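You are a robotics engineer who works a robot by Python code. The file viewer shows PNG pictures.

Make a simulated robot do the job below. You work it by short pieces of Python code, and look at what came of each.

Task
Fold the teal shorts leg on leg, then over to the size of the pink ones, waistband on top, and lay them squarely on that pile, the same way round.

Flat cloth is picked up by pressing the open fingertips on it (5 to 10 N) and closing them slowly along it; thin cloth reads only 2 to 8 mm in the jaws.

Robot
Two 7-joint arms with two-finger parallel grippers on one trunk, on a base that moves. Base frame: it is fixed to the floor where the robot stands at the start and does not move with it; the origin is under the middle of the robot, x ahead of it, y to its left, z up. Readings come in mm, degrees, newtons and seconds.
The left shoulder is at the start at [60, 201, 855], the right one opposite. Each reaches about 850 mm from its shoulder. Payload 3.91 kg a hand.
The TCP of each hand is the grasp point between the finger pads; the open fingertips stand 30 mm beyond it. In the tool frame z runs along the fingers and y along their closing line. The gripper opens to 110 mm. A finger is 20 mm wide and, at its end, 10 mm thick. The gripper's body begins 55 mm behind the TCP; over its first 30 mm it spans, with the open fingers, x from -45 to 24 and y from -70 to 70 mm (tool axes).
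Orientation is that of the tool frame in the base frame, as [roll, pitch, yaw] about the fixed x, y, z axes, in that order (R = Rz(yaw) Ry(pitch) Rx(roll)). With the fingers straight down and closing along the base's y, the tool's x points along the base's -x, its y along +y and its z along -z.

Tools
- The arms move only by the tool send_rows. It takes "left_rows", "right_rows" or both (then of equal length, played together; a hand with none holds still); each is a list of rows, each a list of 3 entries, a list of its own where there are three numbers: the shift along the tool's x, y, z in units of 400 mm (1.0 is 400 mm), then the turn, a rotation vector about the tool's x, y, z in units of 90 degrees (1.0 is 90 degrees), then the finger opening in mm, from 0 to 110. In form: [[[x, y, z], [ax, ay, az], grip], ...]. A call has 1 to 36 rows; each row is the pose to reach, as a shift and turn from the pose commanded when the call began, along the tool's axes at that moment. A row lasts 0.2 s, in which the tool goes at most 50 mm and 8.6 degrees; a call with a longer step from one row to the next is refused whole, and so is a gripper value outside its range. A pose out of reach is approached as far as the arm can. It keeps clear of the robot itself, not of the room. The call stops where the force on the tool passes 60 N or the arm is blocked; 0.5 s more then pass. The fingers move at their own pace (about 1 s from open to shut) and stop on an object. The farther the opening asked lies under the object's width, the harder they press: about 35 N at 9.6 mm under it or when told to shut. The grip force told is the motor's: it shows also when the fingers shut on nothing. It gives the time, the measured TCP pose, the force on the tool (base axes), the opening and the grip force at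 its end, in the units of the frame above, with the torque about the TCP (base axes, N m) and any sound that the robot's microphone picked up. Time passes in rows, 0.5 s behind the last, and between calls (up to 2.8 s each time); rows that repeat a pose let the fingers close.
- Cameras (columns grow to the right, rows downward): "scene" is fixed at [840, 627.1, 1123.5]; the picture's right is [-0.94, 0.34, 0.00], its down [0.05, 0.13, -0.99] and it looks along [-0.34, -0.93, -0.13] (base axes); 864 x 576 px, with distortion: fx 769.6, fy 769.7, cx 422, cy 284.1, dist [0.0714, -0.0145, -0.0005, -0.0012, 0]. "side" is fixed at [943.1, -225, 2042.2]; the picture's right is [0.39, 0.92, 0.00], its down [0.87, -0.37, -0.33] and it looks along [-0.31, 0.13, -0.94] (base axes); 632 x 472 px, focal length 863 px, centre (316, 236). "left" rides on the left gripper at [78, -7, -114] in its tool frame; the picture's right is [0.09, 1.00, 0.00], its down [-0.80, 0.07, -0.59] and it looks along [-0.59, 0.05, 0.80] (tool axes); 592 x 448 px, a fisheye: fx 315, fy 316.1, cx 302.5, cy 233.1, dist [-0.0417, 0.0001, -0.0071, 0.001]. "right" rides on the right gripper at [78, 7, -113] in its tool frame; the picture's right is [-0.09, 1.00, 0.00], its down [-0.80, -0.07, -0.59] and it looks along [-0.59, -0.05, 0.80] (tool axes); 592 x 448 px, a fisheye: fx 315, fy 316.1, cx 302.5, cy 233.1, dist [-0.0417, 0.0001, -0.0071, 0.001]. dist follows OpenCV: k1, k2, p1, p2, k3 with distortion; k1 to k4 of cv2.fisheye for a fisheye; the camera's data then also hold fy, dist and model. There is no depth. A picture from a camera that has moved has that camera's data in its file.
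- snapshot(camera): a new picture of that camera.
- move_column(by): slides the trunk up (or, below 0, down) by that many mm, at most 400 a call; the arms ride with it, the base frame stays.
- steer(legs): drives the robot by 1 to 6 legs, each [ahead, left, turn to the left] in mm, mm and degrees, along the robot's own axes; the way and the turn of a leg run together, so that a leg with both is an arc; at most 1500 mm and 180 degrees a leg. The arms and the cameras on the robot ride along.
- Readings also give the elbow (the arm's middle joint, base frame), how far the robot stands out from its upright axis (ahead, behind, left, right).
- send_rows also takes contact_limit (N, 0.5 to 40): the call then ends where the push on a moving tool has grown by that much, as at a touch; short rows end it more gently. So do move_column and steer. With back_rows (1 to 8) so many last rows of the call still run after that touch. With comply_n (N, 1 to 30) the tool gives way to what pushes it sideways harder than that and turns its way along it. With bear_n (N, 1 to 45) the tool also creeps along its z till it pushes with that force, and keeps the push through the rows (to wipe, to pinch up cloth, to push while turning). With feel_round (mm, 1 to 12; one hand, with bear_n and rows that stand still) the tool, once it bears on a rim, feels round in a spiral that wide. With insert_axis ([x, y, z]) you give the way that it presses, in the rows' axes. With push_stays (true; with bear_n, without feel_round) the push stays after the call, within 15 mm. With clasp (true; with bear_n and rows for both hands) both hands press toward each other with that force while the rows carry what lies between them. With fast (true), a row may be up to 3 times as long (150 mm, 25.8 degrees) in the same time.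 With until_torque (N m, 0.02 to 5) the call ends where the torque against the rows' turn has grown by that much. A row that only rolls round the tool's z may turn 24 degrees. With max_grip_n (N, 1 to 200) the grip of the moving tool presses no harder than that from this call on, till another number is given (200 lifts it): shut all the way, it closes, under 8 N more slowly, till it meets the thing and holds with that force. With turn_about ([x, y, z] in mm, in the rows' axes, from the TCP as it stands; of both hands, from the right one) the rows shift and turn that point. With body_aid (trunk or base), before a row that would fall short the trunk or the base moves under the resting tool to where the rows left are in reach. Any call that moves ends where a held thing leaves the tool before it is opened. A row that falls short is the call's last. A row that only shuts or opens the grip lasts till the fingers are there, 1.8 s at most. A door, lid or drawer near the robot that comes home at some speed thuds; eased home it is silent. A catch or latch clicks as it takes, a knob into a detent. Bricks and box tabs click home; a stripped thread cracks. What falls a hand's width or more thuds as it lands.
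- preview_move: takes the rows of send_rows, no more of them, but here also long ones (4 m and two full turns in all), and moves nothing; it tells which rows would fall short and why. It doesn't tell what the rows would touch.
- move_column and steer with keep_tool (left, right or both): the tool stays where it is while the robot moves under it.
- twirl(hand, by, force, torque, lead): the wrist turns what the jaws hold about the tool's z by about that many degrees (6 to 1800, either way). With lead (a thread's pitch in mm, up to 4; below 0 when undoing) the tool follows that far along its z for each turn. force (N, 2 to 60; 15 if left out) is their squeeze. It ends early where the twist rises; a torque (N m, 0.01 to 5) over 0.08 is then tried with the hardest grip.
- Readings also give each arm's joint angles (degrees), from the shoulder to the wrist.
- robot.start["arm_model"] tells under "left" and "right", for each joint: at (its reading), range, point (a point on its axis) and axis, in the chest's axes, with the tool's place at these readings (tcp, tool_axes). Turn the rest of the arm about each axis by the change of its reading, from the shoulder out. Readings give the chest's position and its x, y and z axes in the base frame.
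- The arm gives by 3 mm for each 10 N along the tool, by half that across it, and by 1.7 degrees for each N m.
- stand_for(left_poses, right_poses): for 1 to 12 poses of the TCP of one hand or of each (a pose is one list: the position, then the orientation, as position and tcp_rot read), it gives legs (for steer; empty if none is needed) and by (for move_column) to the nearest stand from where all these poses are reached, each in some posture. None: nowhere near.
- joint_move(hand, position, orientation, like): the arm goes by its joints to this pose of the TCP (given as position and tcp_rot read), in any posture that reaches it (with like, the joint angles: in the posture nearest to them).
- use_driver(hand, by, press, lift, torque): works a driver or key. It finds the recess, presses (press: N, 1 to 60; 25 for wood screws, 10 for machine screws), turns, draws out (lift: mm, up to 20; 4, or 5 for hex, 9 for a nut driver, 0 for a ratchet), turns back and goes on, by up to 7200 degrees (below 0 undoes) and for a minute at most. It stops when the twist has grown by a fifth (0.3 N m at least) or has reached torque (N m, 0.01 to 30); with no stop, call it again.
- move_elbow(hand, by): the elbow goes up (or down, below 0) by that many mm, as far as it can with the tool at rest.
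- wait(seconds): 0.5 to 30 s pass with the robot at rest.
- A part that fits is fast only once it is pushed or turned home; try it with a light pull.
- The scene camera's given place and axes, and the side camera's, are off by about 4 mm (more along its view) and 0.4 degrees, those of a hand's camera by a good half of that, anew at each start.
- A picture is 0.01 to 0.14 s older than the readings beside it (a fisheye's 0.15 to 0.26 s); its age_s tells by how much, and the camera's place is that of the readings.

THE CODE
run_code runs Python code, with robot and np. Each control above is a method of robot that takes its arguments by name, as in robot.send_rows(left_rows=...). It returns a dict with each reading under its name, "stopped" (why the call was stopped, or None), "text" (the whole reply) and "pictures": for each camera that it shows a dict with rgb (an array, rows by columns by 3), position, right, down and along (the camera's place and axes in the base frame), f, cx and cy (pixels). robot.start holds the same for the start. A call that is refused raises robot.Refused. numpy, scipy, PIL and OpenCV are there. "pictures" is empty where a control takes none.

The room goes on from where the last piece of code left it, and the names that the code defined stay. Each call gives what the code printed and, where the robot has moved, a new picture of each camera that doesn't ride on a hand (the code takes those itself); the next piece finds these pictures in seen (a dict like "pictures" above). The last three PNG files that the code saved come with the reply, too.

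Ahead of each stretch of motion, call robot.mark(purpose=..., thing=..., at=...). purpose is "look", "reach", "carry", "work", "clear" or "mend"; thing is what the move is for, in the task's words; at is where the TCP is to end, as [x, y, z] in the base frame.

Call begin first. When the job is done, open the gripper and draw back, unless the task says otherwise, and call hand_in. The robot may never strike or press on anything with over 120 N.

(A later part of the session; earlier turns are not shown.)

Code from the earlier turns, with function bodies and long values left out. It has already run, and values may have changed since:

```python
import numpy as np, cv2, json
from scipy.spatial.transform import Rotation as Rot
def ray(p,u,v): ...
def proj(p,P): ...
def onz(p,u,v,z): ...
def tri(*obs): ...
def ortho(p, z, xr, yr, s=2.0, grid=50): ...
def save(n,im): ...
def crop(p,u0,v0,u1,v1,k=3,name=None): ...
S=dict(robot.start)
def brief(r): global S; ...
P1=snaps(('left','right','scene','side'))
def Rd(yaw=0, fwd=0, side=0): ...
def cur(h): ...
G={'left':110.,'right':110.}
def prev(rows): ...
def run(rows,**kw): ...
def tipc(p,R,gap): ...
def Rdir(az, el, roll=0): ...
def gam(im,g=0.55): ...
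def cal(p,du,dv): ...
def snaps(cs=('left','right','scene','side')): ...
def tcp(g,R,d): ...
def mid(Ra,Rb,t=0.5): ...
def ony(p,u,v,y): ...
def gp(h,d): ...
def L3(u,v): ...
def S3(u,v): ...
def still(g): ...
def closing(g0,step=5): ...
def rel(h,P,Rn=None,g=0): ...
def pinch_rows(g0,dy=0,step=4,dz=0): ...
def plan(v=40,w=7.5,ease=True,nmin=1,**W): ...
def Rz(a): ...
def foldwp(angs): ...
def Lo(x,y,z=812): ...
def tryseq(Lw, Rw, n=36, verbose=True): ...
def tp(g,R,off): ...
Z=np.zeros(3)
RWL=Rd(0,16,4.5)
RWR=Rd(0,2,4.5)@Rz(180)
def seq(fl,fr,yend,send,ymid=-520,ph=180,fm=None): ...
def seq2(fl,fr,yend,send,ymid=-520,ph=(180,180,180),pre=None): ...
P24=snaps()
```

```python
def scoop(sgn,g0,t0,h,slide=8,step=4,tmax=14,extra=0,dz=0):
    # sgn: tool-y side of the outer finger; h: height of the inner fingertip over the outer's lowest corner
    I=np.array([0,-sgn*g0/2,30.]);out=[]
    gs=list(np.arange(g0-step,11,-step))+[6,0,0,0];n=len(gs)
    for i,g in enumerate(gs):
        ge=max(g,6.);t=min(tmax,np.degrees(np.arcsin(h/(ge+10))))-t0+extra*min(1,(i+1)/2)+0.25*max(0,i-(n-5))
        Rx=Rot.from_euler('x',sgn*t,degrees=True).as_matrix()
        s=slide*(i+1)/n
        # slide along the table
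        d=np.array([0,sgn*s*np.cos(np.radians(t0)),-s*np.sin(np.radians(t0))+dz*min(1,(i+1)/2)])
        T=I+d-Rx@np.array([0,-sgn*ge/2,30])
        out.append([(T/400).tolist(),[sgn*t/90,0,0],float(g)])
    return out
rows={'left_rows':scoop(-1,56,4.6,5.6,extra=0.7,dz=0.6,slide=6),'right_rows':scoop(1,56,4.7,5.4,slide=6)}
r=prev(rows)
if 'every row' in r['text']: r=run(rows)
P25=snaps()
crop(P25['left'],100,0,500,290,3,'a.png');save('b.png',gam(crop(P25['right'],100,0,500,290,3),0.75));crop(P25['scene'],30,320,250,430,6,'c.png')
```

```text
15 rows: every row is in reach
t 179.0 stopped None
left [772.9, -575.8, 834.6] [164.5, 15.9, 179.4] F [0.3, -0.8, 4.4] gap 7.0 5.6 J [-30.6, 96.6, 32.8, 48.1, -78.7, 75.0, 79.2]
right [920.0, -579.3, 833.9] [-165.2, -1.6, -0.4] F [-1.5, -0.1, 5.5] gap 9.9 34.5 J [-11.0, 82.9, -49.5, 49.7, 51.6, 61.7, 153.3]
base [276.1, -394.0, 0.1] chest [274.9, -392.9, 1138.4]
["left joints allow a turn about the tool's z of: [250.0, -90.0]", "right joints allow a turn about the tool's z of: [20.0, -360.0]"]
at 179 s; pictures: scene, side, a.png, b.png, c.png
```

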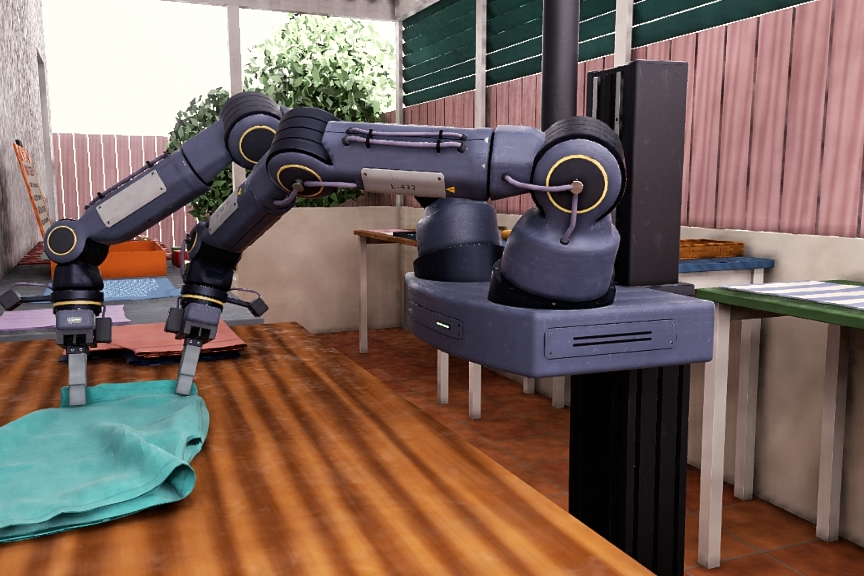

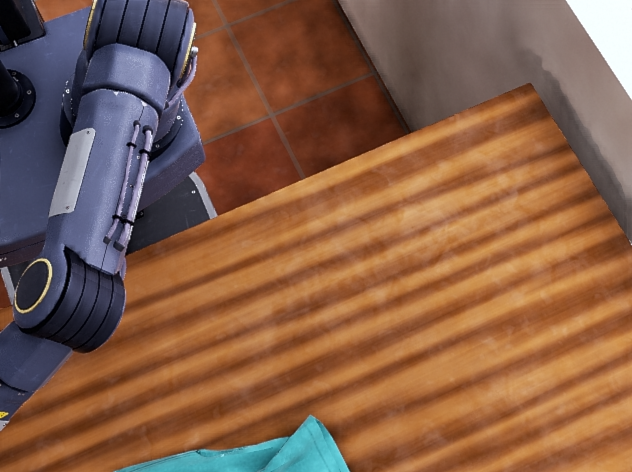

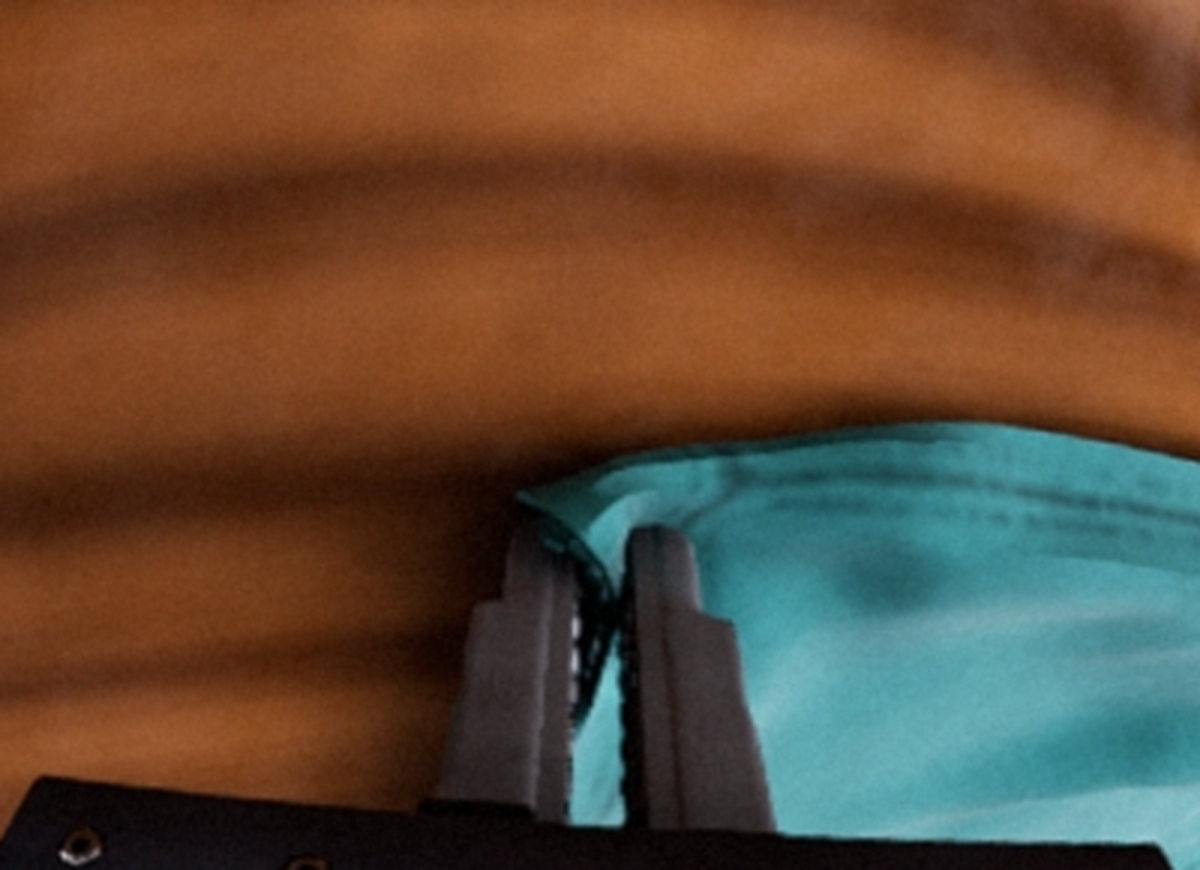

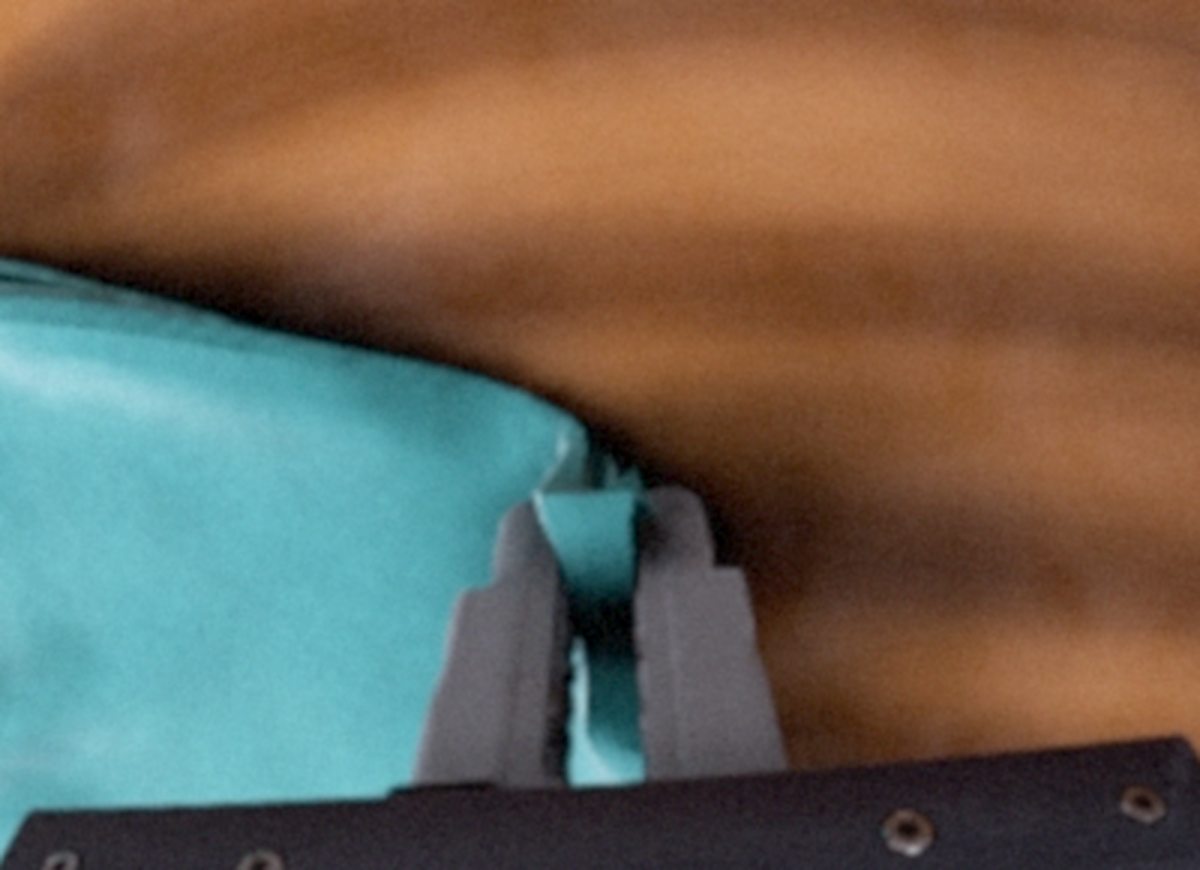

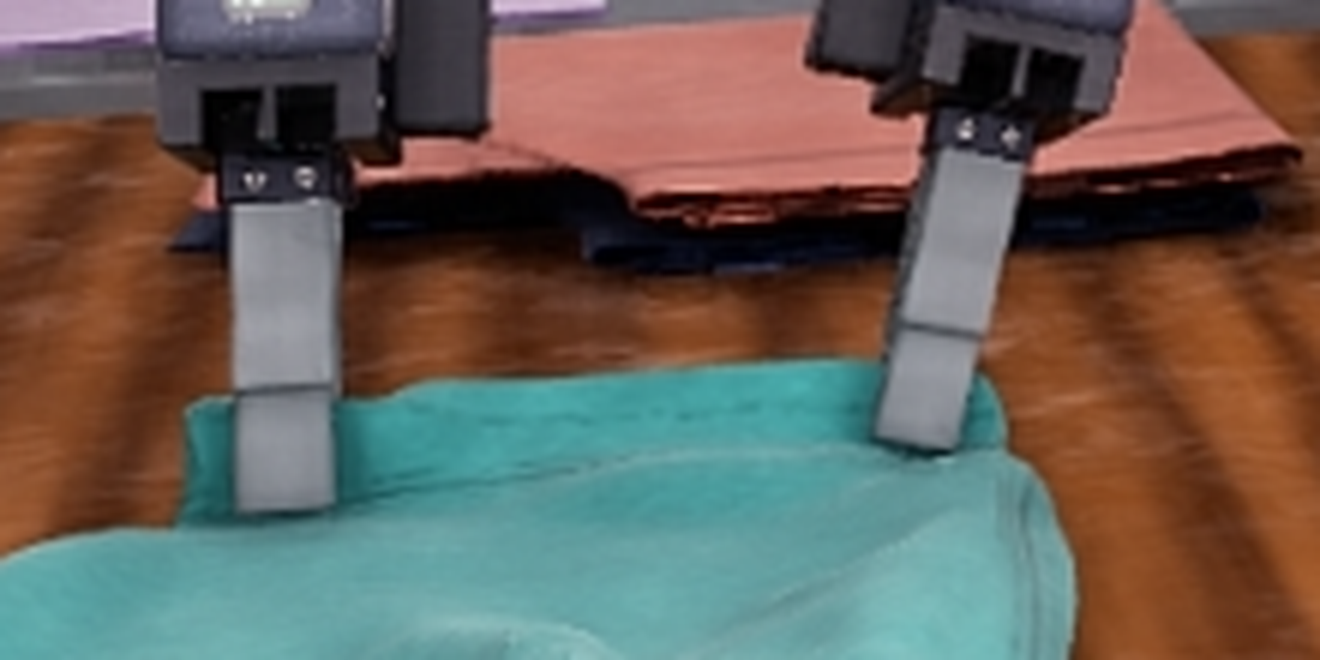

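```python
for (ph,sd,fr,ye) in [(160,-15,6,-440),(155,-20,8,-440),(150,-25,8,-440)]:
    Lw=[tp([779,-553,860],Rd(0,20,18),Z),tp([779,-505,955],Rd(0,30,5),Z),tp([779,-470,890],Rd(0,32,sd*0.7),Z),tp([779,ye,828],Rd(0,32,sd),Z)]
    Rw=[tp([921,-555,860],Rd(0,2,18)@Rz(180),Z),tp([921,-505,955],Rd(0,3,5)@Rz(172),Z),tp([921,-470,890],Rd(0,fr,sd*0.7)@Rz(ph+4),Z),tp([921,ye,828],Rd(0,fr,sd)@Rz(ph),Z)]
    print(ph,sd,fr,tryseq(Lw,Rw,32)[1][:300])
robot.mark(purpose='work',thing='teal shorts, fold the waistband over',at=[770,-80,855])
def wp(g,R,gr=0): return (tcp(g,R,30),R,gr)
rows=plan(v=18,w=4,left=[wp([780,-555,858],Rd(0,21,18)),wp([779,-533,912],Rd(0,26,14)),wp([779,-505,955],Rd(0,30,5))],
          right=[wp([921,-557,858],Rd(0,2,18)@Rz(180)),wp([921,-533,912],Rd(0,2,14)@Rz(177)),wp([921,-505,955],Rd(0,3,5)@Rz(172))])
for k in rows: rows[k]=[[[0,0,-1.2/400],[0,0,0],0]]+rows[k]
r=prev(rows)
if 'every row' in r['text']: r=run(rows)
P26=snaps()
crop(P26['left'],0,0,592,300,2,'a.png');save('b.png',gam(crop(P26['right'],0,0,592,300,2),0.75));crop(P26['scene'],0,260,320,560,4,'c.png')
```

```text
160 -15 6 every row is in reach
155 -20 8 every row is in reach
150 -25 8 every row is in reach
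13 rows: every row is in reach
t 182.1 stopped None
left [763.6, -507.3, 979.6] [174.1, 30.0, 178.5] F [1.4, -0.1, -0.6] gap 3.8 35.2 J [-17.4, 69.9, 42.0, 88.1, -93.9, 72.8, 96.9]
right [918.0, -507.6, 982.6] [-175.3, -3.9, 7.9] F [-1.8, 0.4, -0.4] gap 9.3 33.3 J [-29.7, 72.5, -56.6, 54.8, 41.0, 68.6, 160.6]
base [276.1, -394.0, 0.1] chest [275.3, -392.5, 1138.8]
["left joints allow a turn about the tool's z of: [20.0, -70.0]", "right joints allow a turn about the tool's z of: [0.0, -360.0]"]
at 182 s; pictures: scene, side, a.png, b.png, c.png
```

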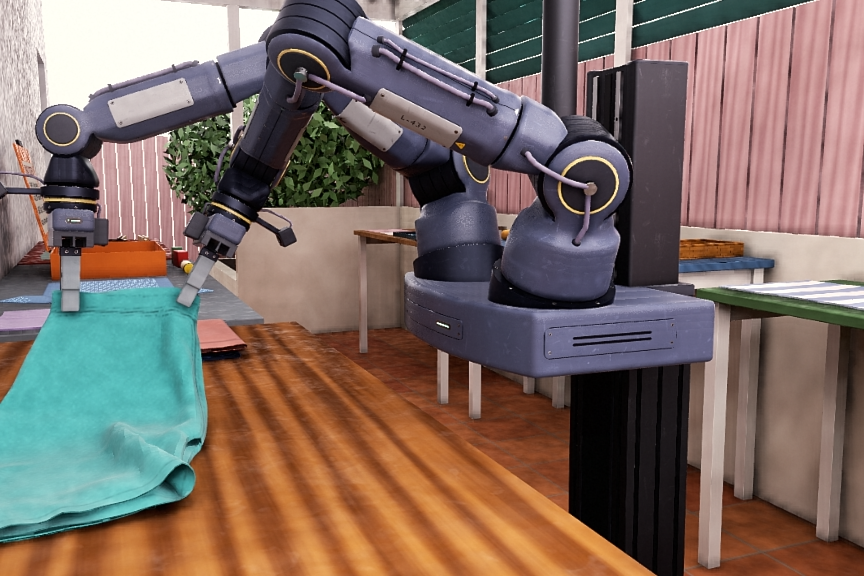

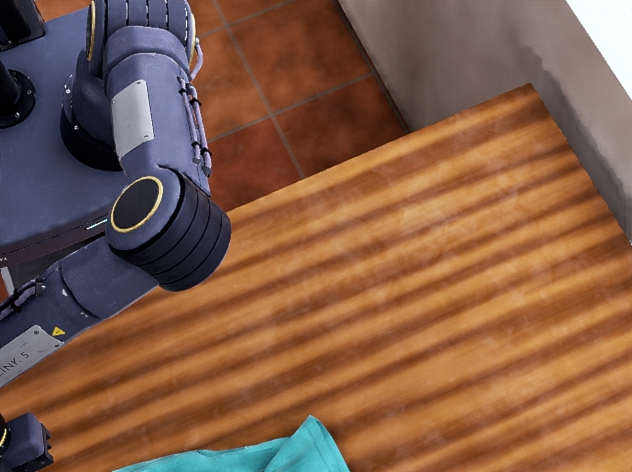

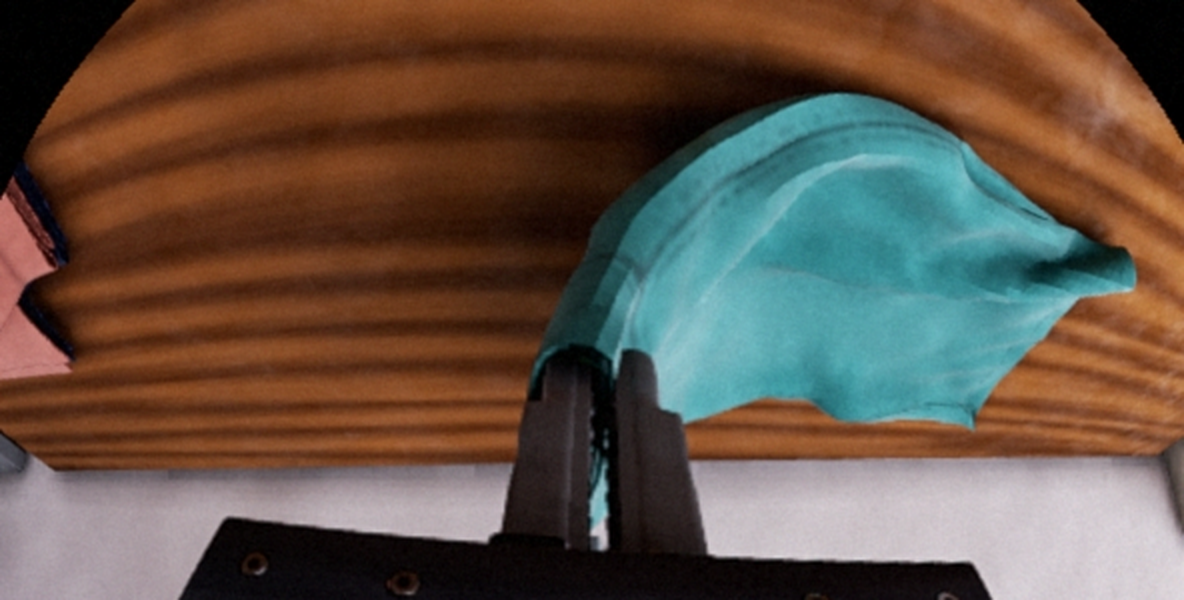

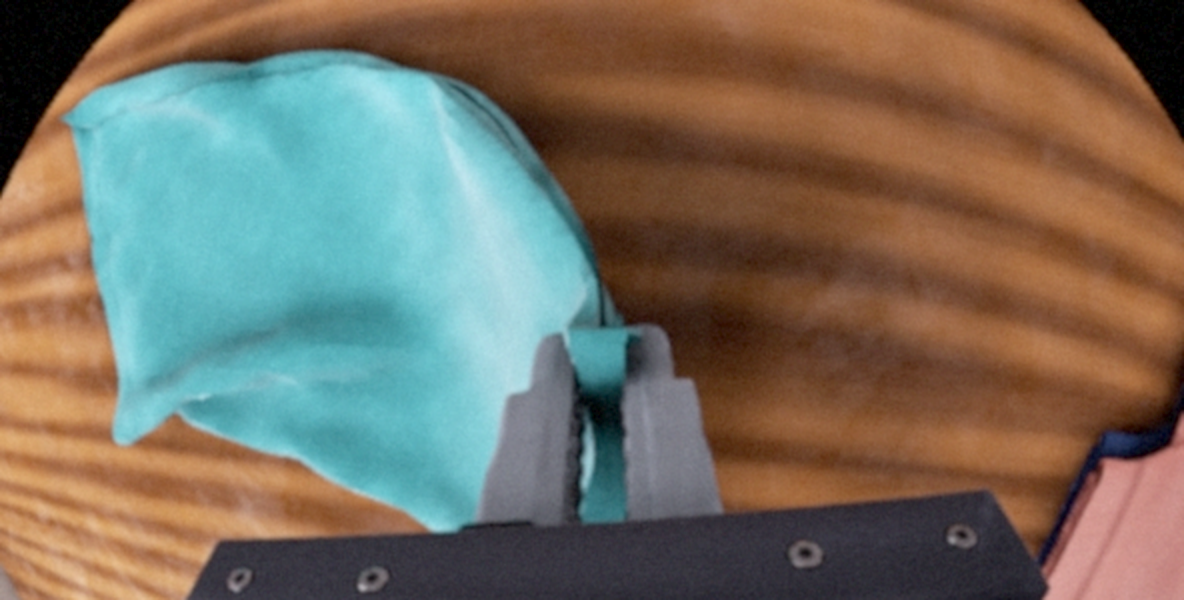

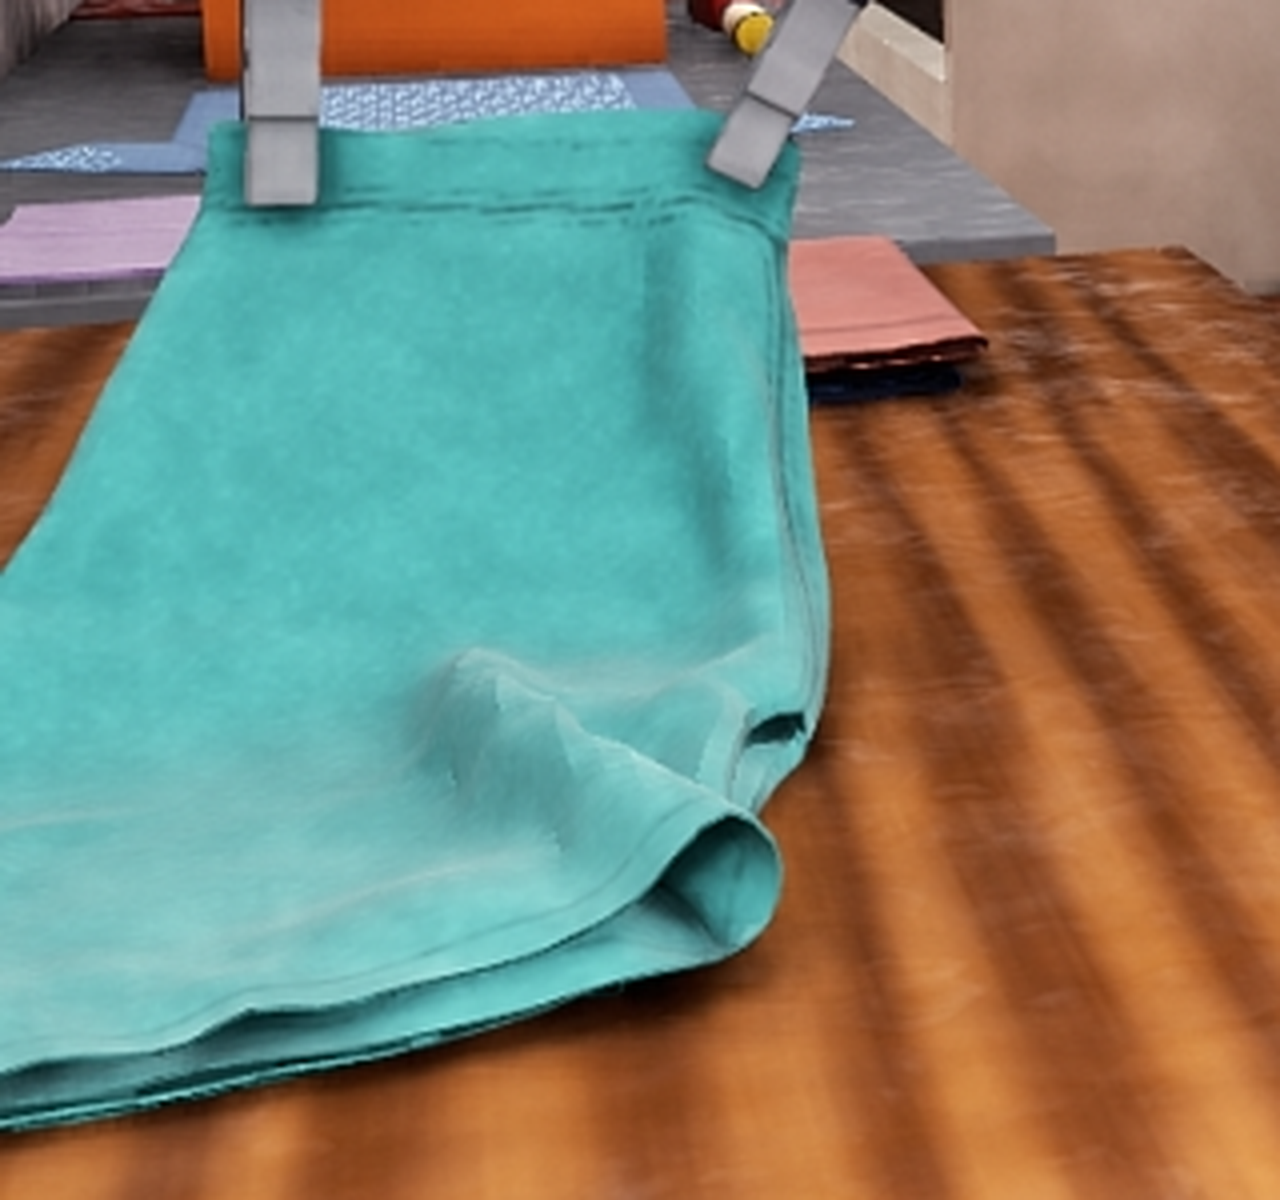

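```python
r=robot.steer(legs=[[0,340,0]]); brief(r)
P27=snaps()
crop(P27['left'],0,0,592,300,2,'a.png');save('b.png',gam(crop(P27['right'],0,0,592,300,2),0.75));crop(P27['scene'],0,290,320,576,4,'c.png')
```

```text
t 185.2 stopped None
left [763.5, -166.9, 979.3] [174.1, 30.0, 178.5] F [2.0, -0.2, -0.5] gap 3.8 34.9 J [-14.1, 73.1, 48.0, 88.2, -98.5, 77.6, 96.5]
right [918.2, -167.4, 982.4] [-175.4, -3.8, 7.9] F [-2.5, 0.1, -0.3] gap 9.3 33.1 J [-29.6, 72.6, -56.7, 54.6, 40.9, 68.8, 160.7]
base [276.4, -51.7, 0.5] chest [275.5, -51.7, 1139.0]
at 185 s; pictures: scene, side, a.png, b.png, c.png
```

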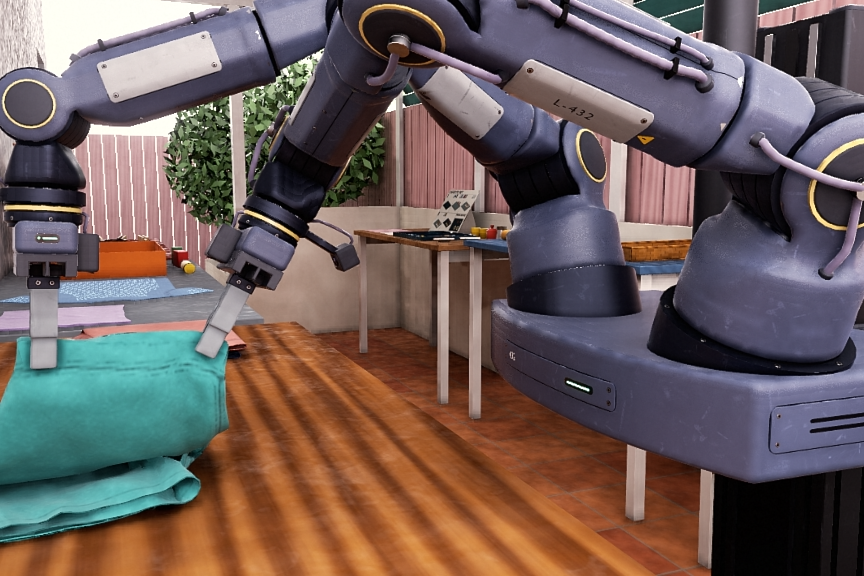

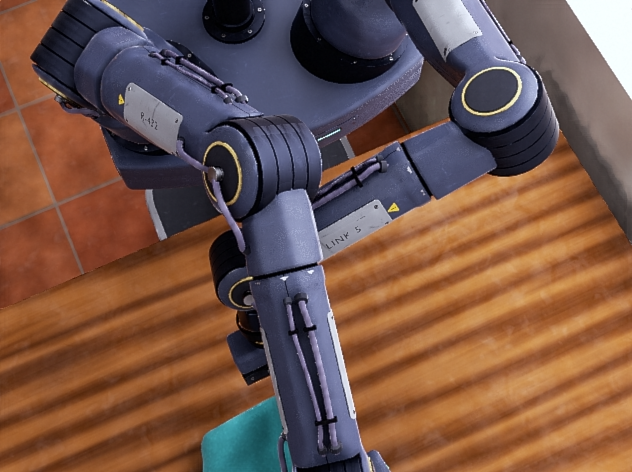

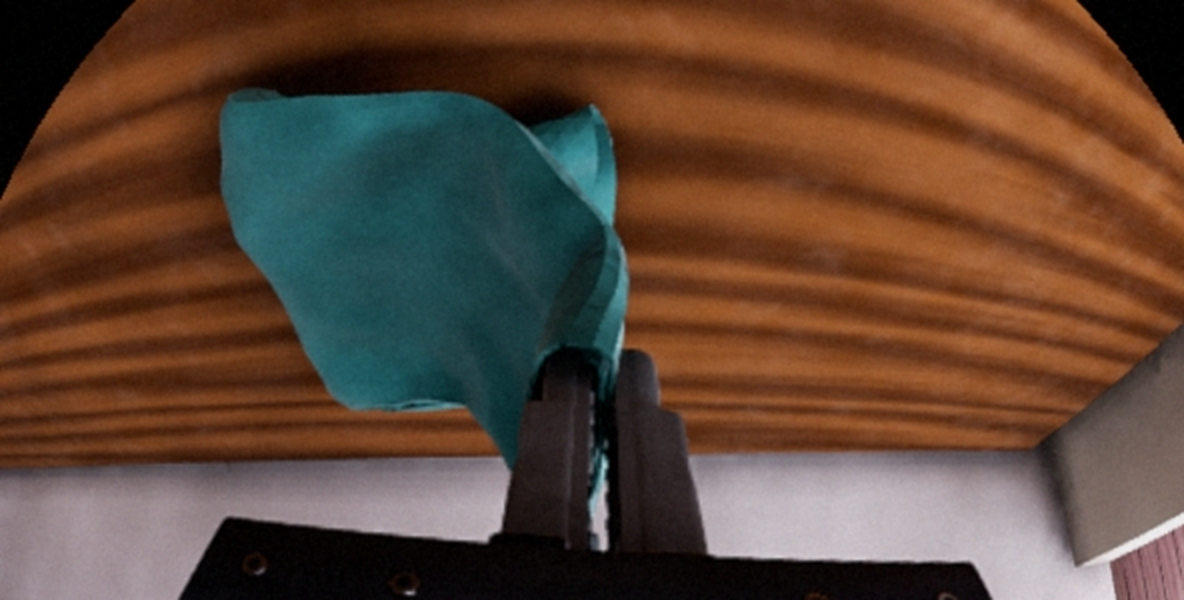

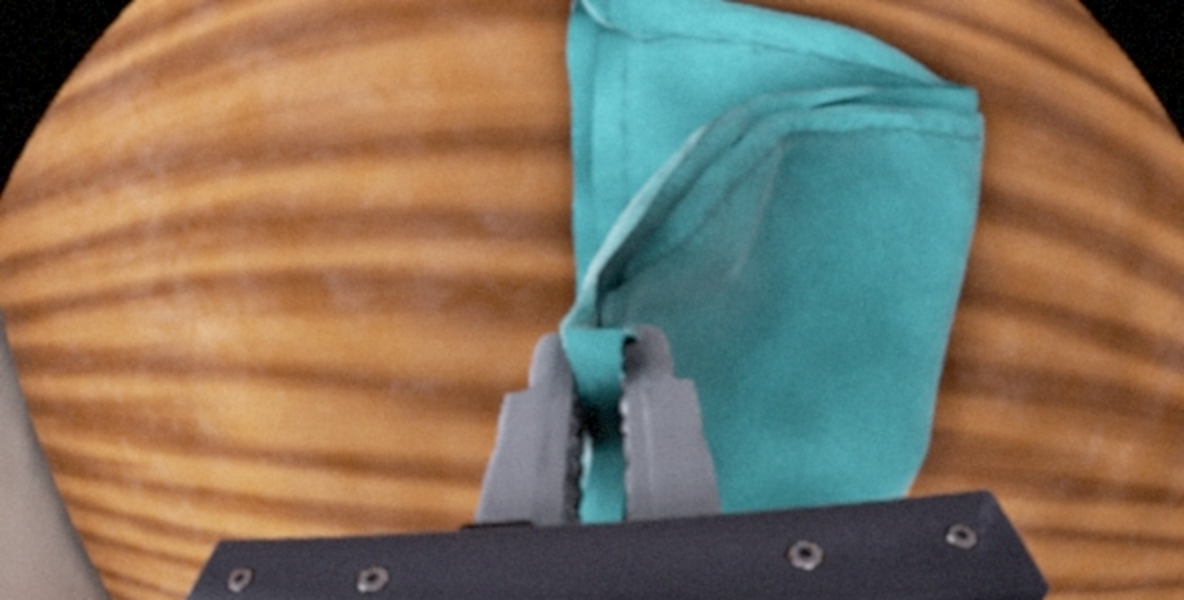

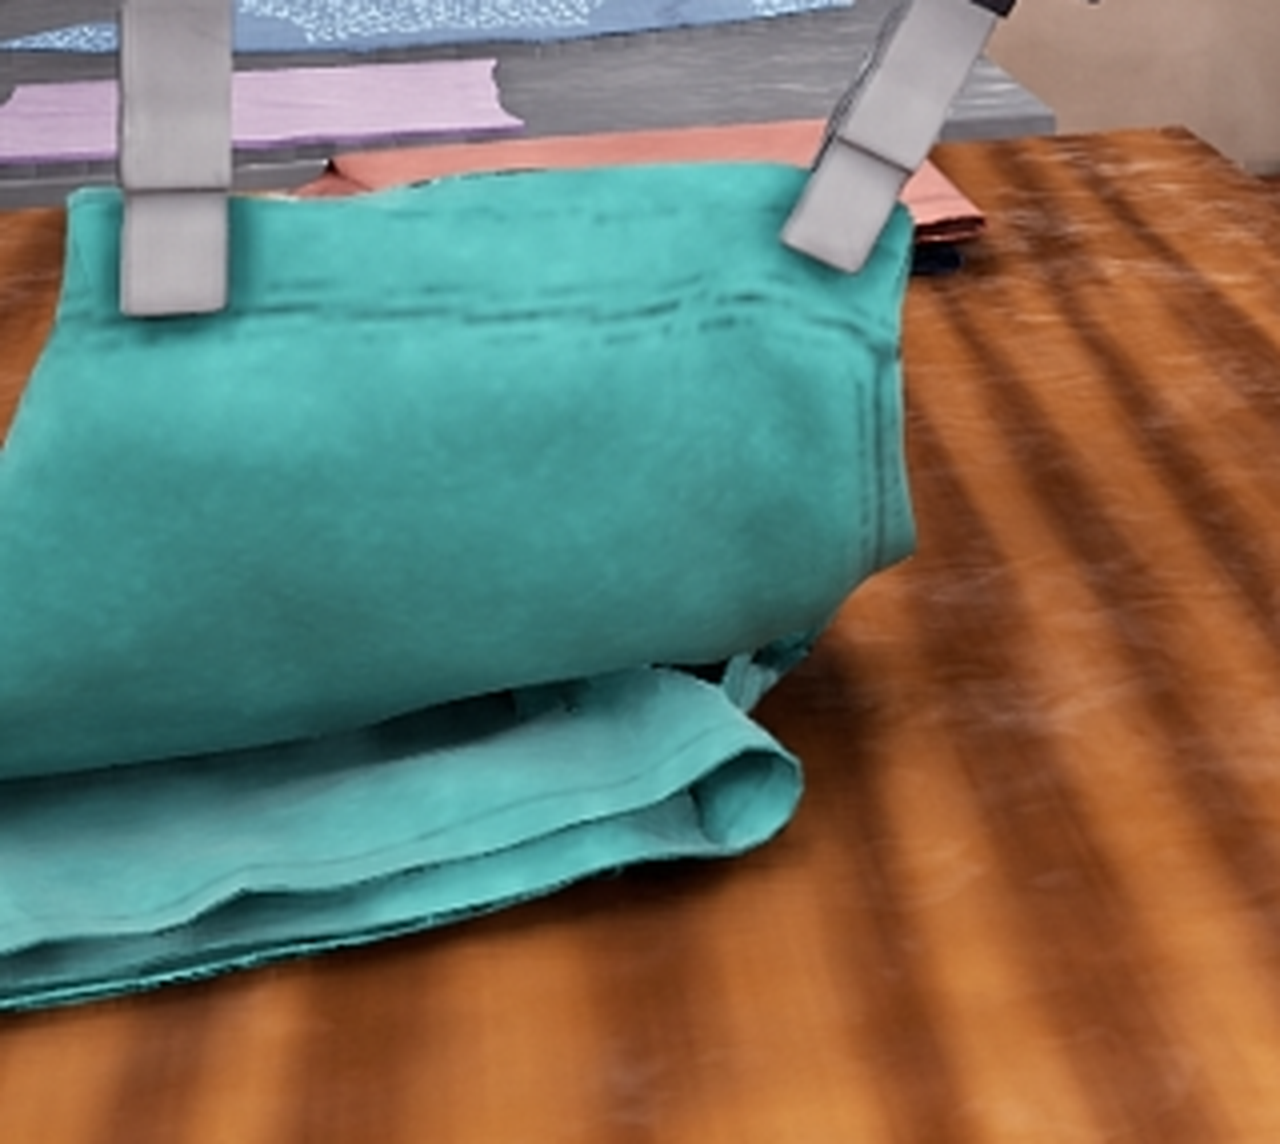

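```python
lf,rt,sd=P27['left'],P27['right'],P27['side']
save('a.png',ortho(lf,818,(700,1080),(-400,-60),3,20));save('b.png',ortho(rt,818,(700,1080),(-400,-60),3,20))
print('fold near',tri((lf,113,49),(sd,202,436)),'far',tri((lf,176,204),(rt,489,46)))
print(onz(sd,202,437,818),onz(sd,203,470,818))
# pink, from the earlier overhead views
for n,p_ in (('P1',P1['right']),):
    print([onz(p_,*uv,822).round() for uv in [(107,139),(40,170),(78,251),(134,215)]])
```

```text
fold near (array([ 759.5, -310.5,  829.9]), [0.3, 0.3]) far (array([1029.3, -316.8,  825.9]), [0.5, 0.5])
[ 759.14056528 -311.59739566  818.        ] [ 801.19604001 -326.10376178  818.        ]
[array([ 645., -819.,  822.]), array([  666., -1090.,   822.]), array([  937., -1083.,   822.]), array([ 842., -817.,  822.])]
at 185 s; pictures: a.png, b.png
```

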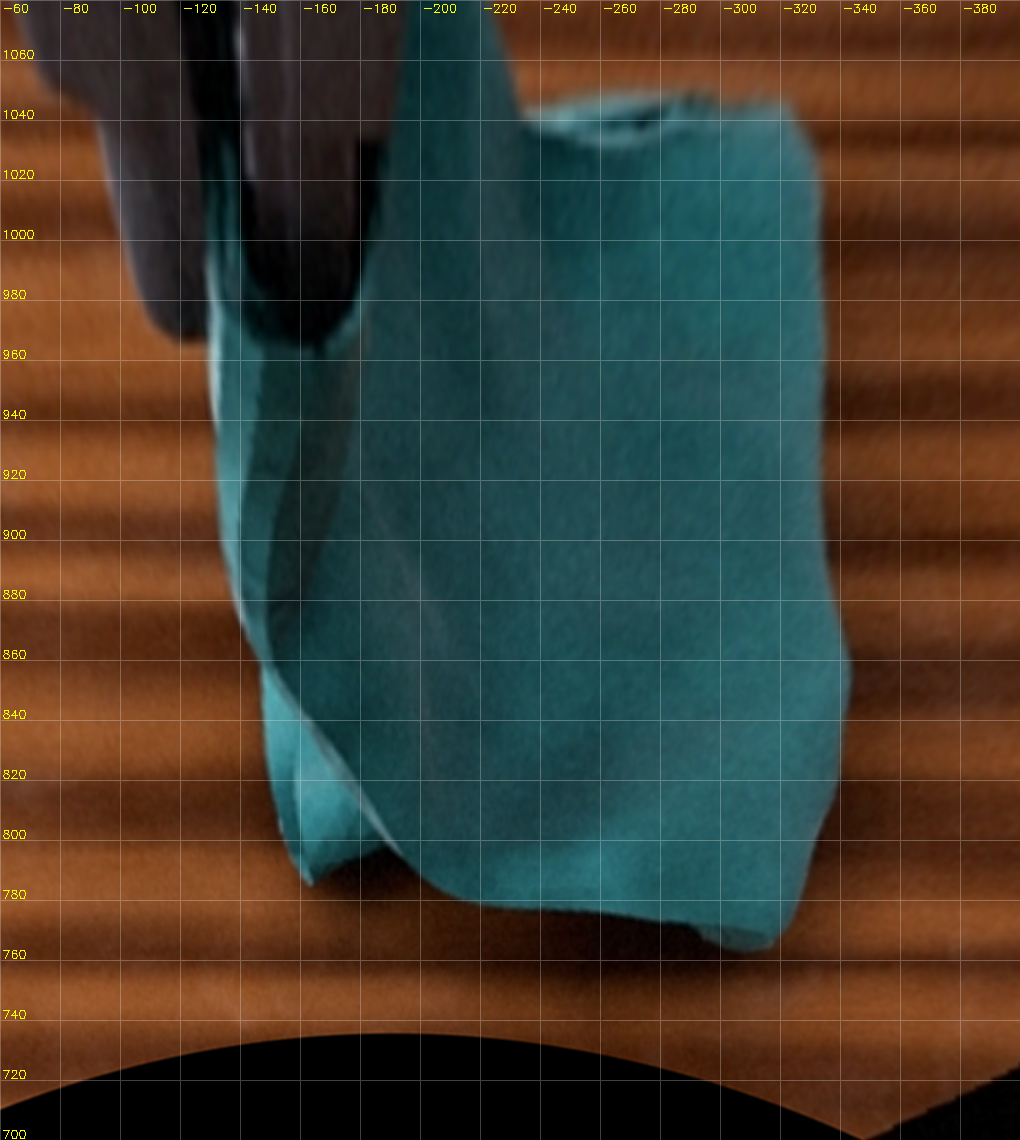

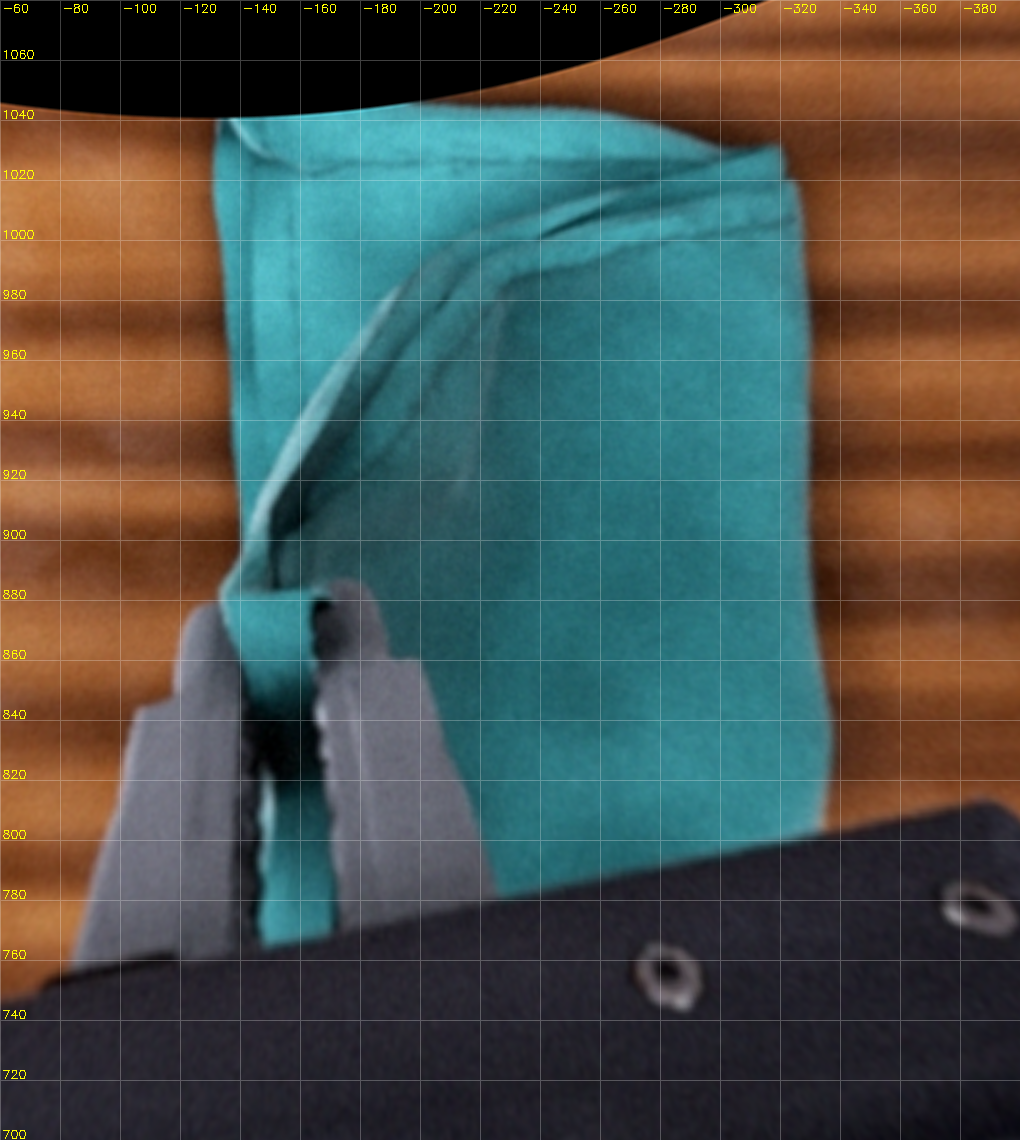

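```python
print(S.keys())
print(G)
brief(S)
```

```text
dict_keys(['stopped', 'text', 'time', 'left_position', 'left_tcp_rot', 'left_force', 'left_moment', 'left_finger_gap', 'left_gripper_force', 'left_joint angles', 'left_elbow', 'right_position', 'right_tcp_rot', 'right_force', 'right_moment', 'right_finger_gap', 'right_gripper_force', 'right_joint angles', 'right_elbow', 'trunk travel left (down, up)', 'robot x, y, heading', 'stands out', 'chest position', 'chest axes', 'pictures', 'arm_model', "left joints allow a turn about the tool's z of", "right joints allow a turn about the tool's z of", 'left_mean force', 'right_mean force', 'cut short', 'stopped in row 7 (left hand)', 'stopped in row 6 (left hand)'])
{'left': 0.0, 'right': 0.0}
t 185.2 stopped None
left [763.5, -166.9, 979.3] [174.1, 30.0, 178.5] F [2.0, -0.2, -0.5] gap 3.8 34.9 J [-14.1, 73.1, 48.0, 88.2, -98.5, 77.6, 96.5]
right [918.2, -167.4, 982.4] [-175.4, -3.8, 7.9] F [-2.5, 0.1, -0.3] gap 9.3 33.1 J [-29.6, 72.6, -56.7, 54.6, 40.9, 68.8, 160.7]
base [276.4, -51.7, 0.5] chest [275.5, -51.7, 1139.0]
at 185 s; pictures: none, as the robot has not moved
```

```python
P28=snaps()
a=crop(P28['side'],0,0,632,472,2)
save('a.png',a)
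save('b.png',crop(P28['scene'],200,150,700,500,2))
save('c.png',np.hstack([gam(P28['left']['rgb']) if False else P28['left']['rgb'],P28['right']['rgb']]))
```

```text
at 185 s; pictures: a.png, b.png, c.png
```

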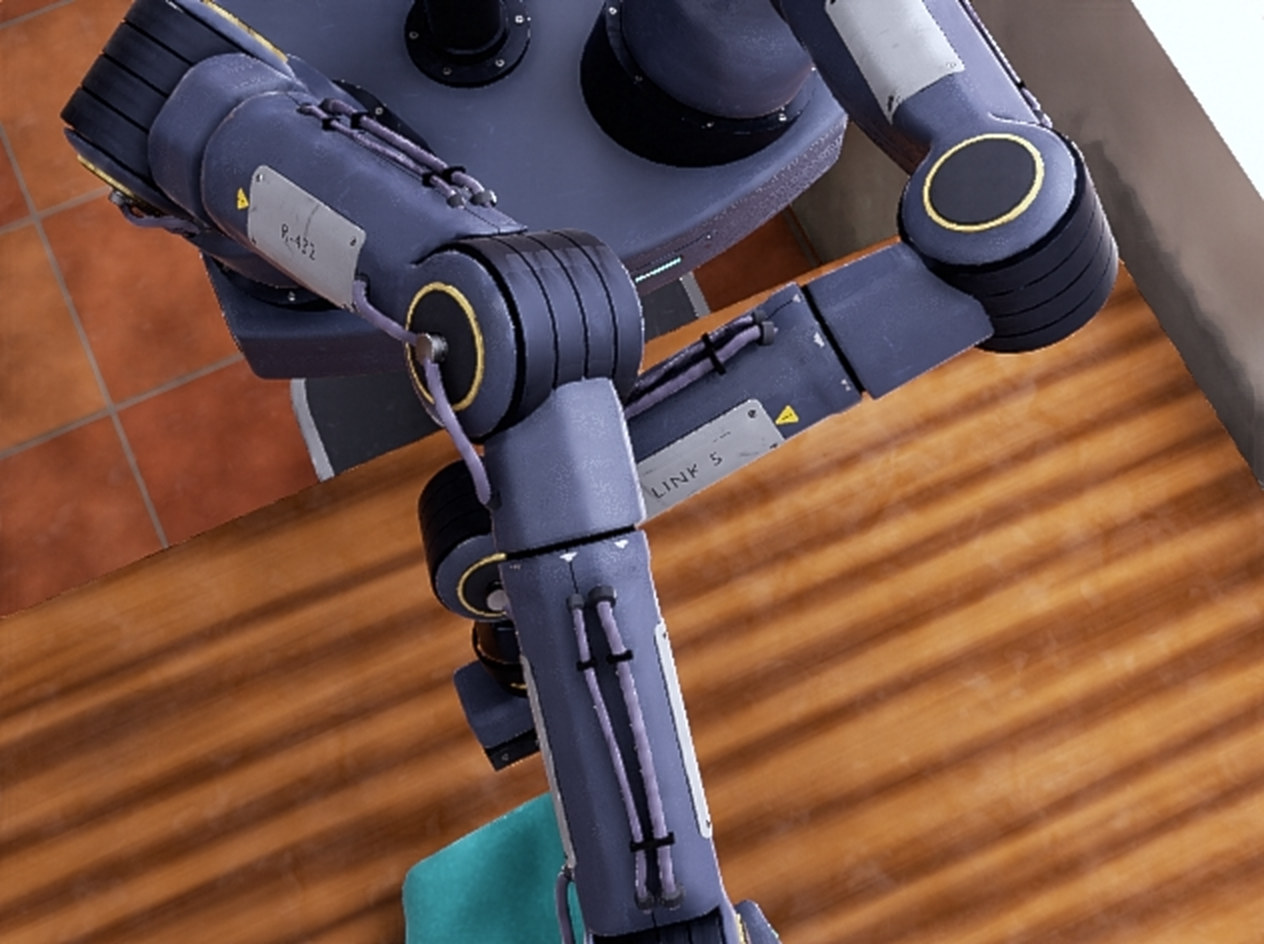

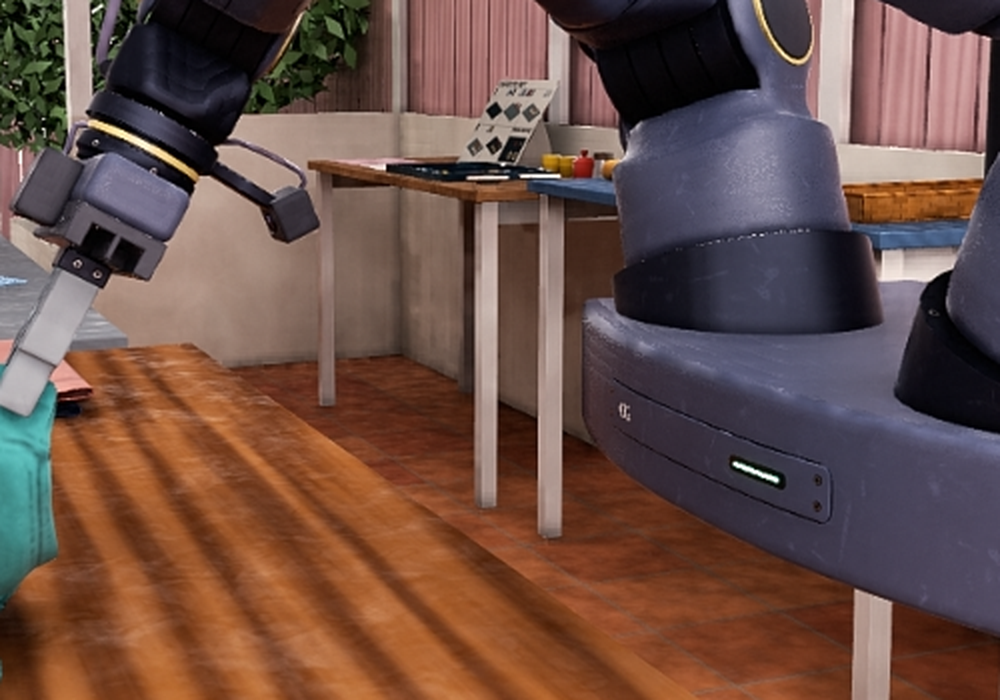

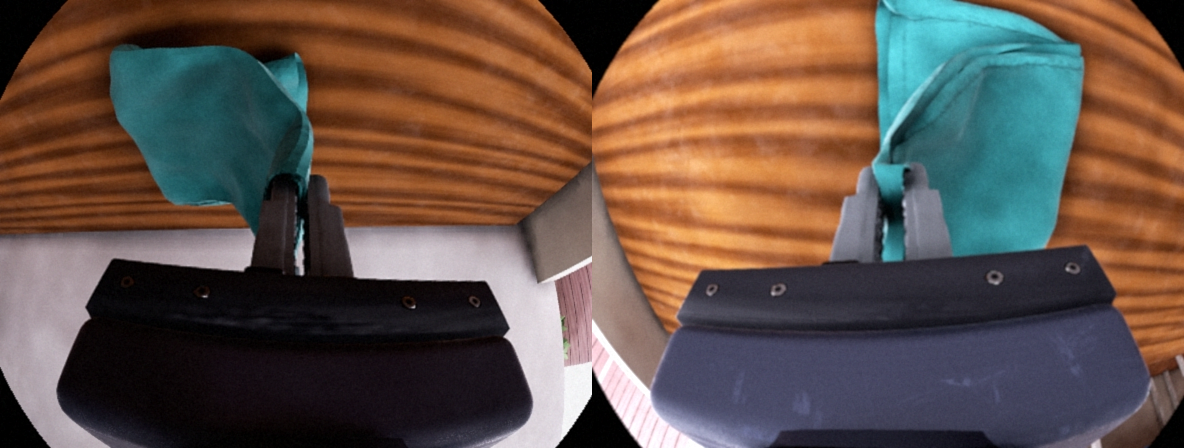

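```python
save('a.png',crop(P28['scene'],0,200,400,576,3))
RL=Rd(0,32,-20);RR=Rd(0,8,-20)@Rz(155)
RL1=Rd(0,31,-8);RR1=Rd(0,5,-8)@Rz(163)
rows=plan(v=22,w=5,left=[wp((779,-128,890),RL1),wp((779,-95,828),RL)],right=[wp((921,-128,890),RR1),wp((921,-95,828),RR)])
prev(rows)
print(RL[:,2],RR[:,2],RL[:,1],RR[:,1])
```

```text
9 rows: every row is in reach
[ 0.51899448 -0.32437155 -0.79083995] [ 0.13636032 -0.3409008  -0.93015725] [ 0.09400452  0.94124718 -0.32437155] [ 0.39671973 -0.84156145  0.36658941]
at 185 s; pictures: scene, side, a.png
```

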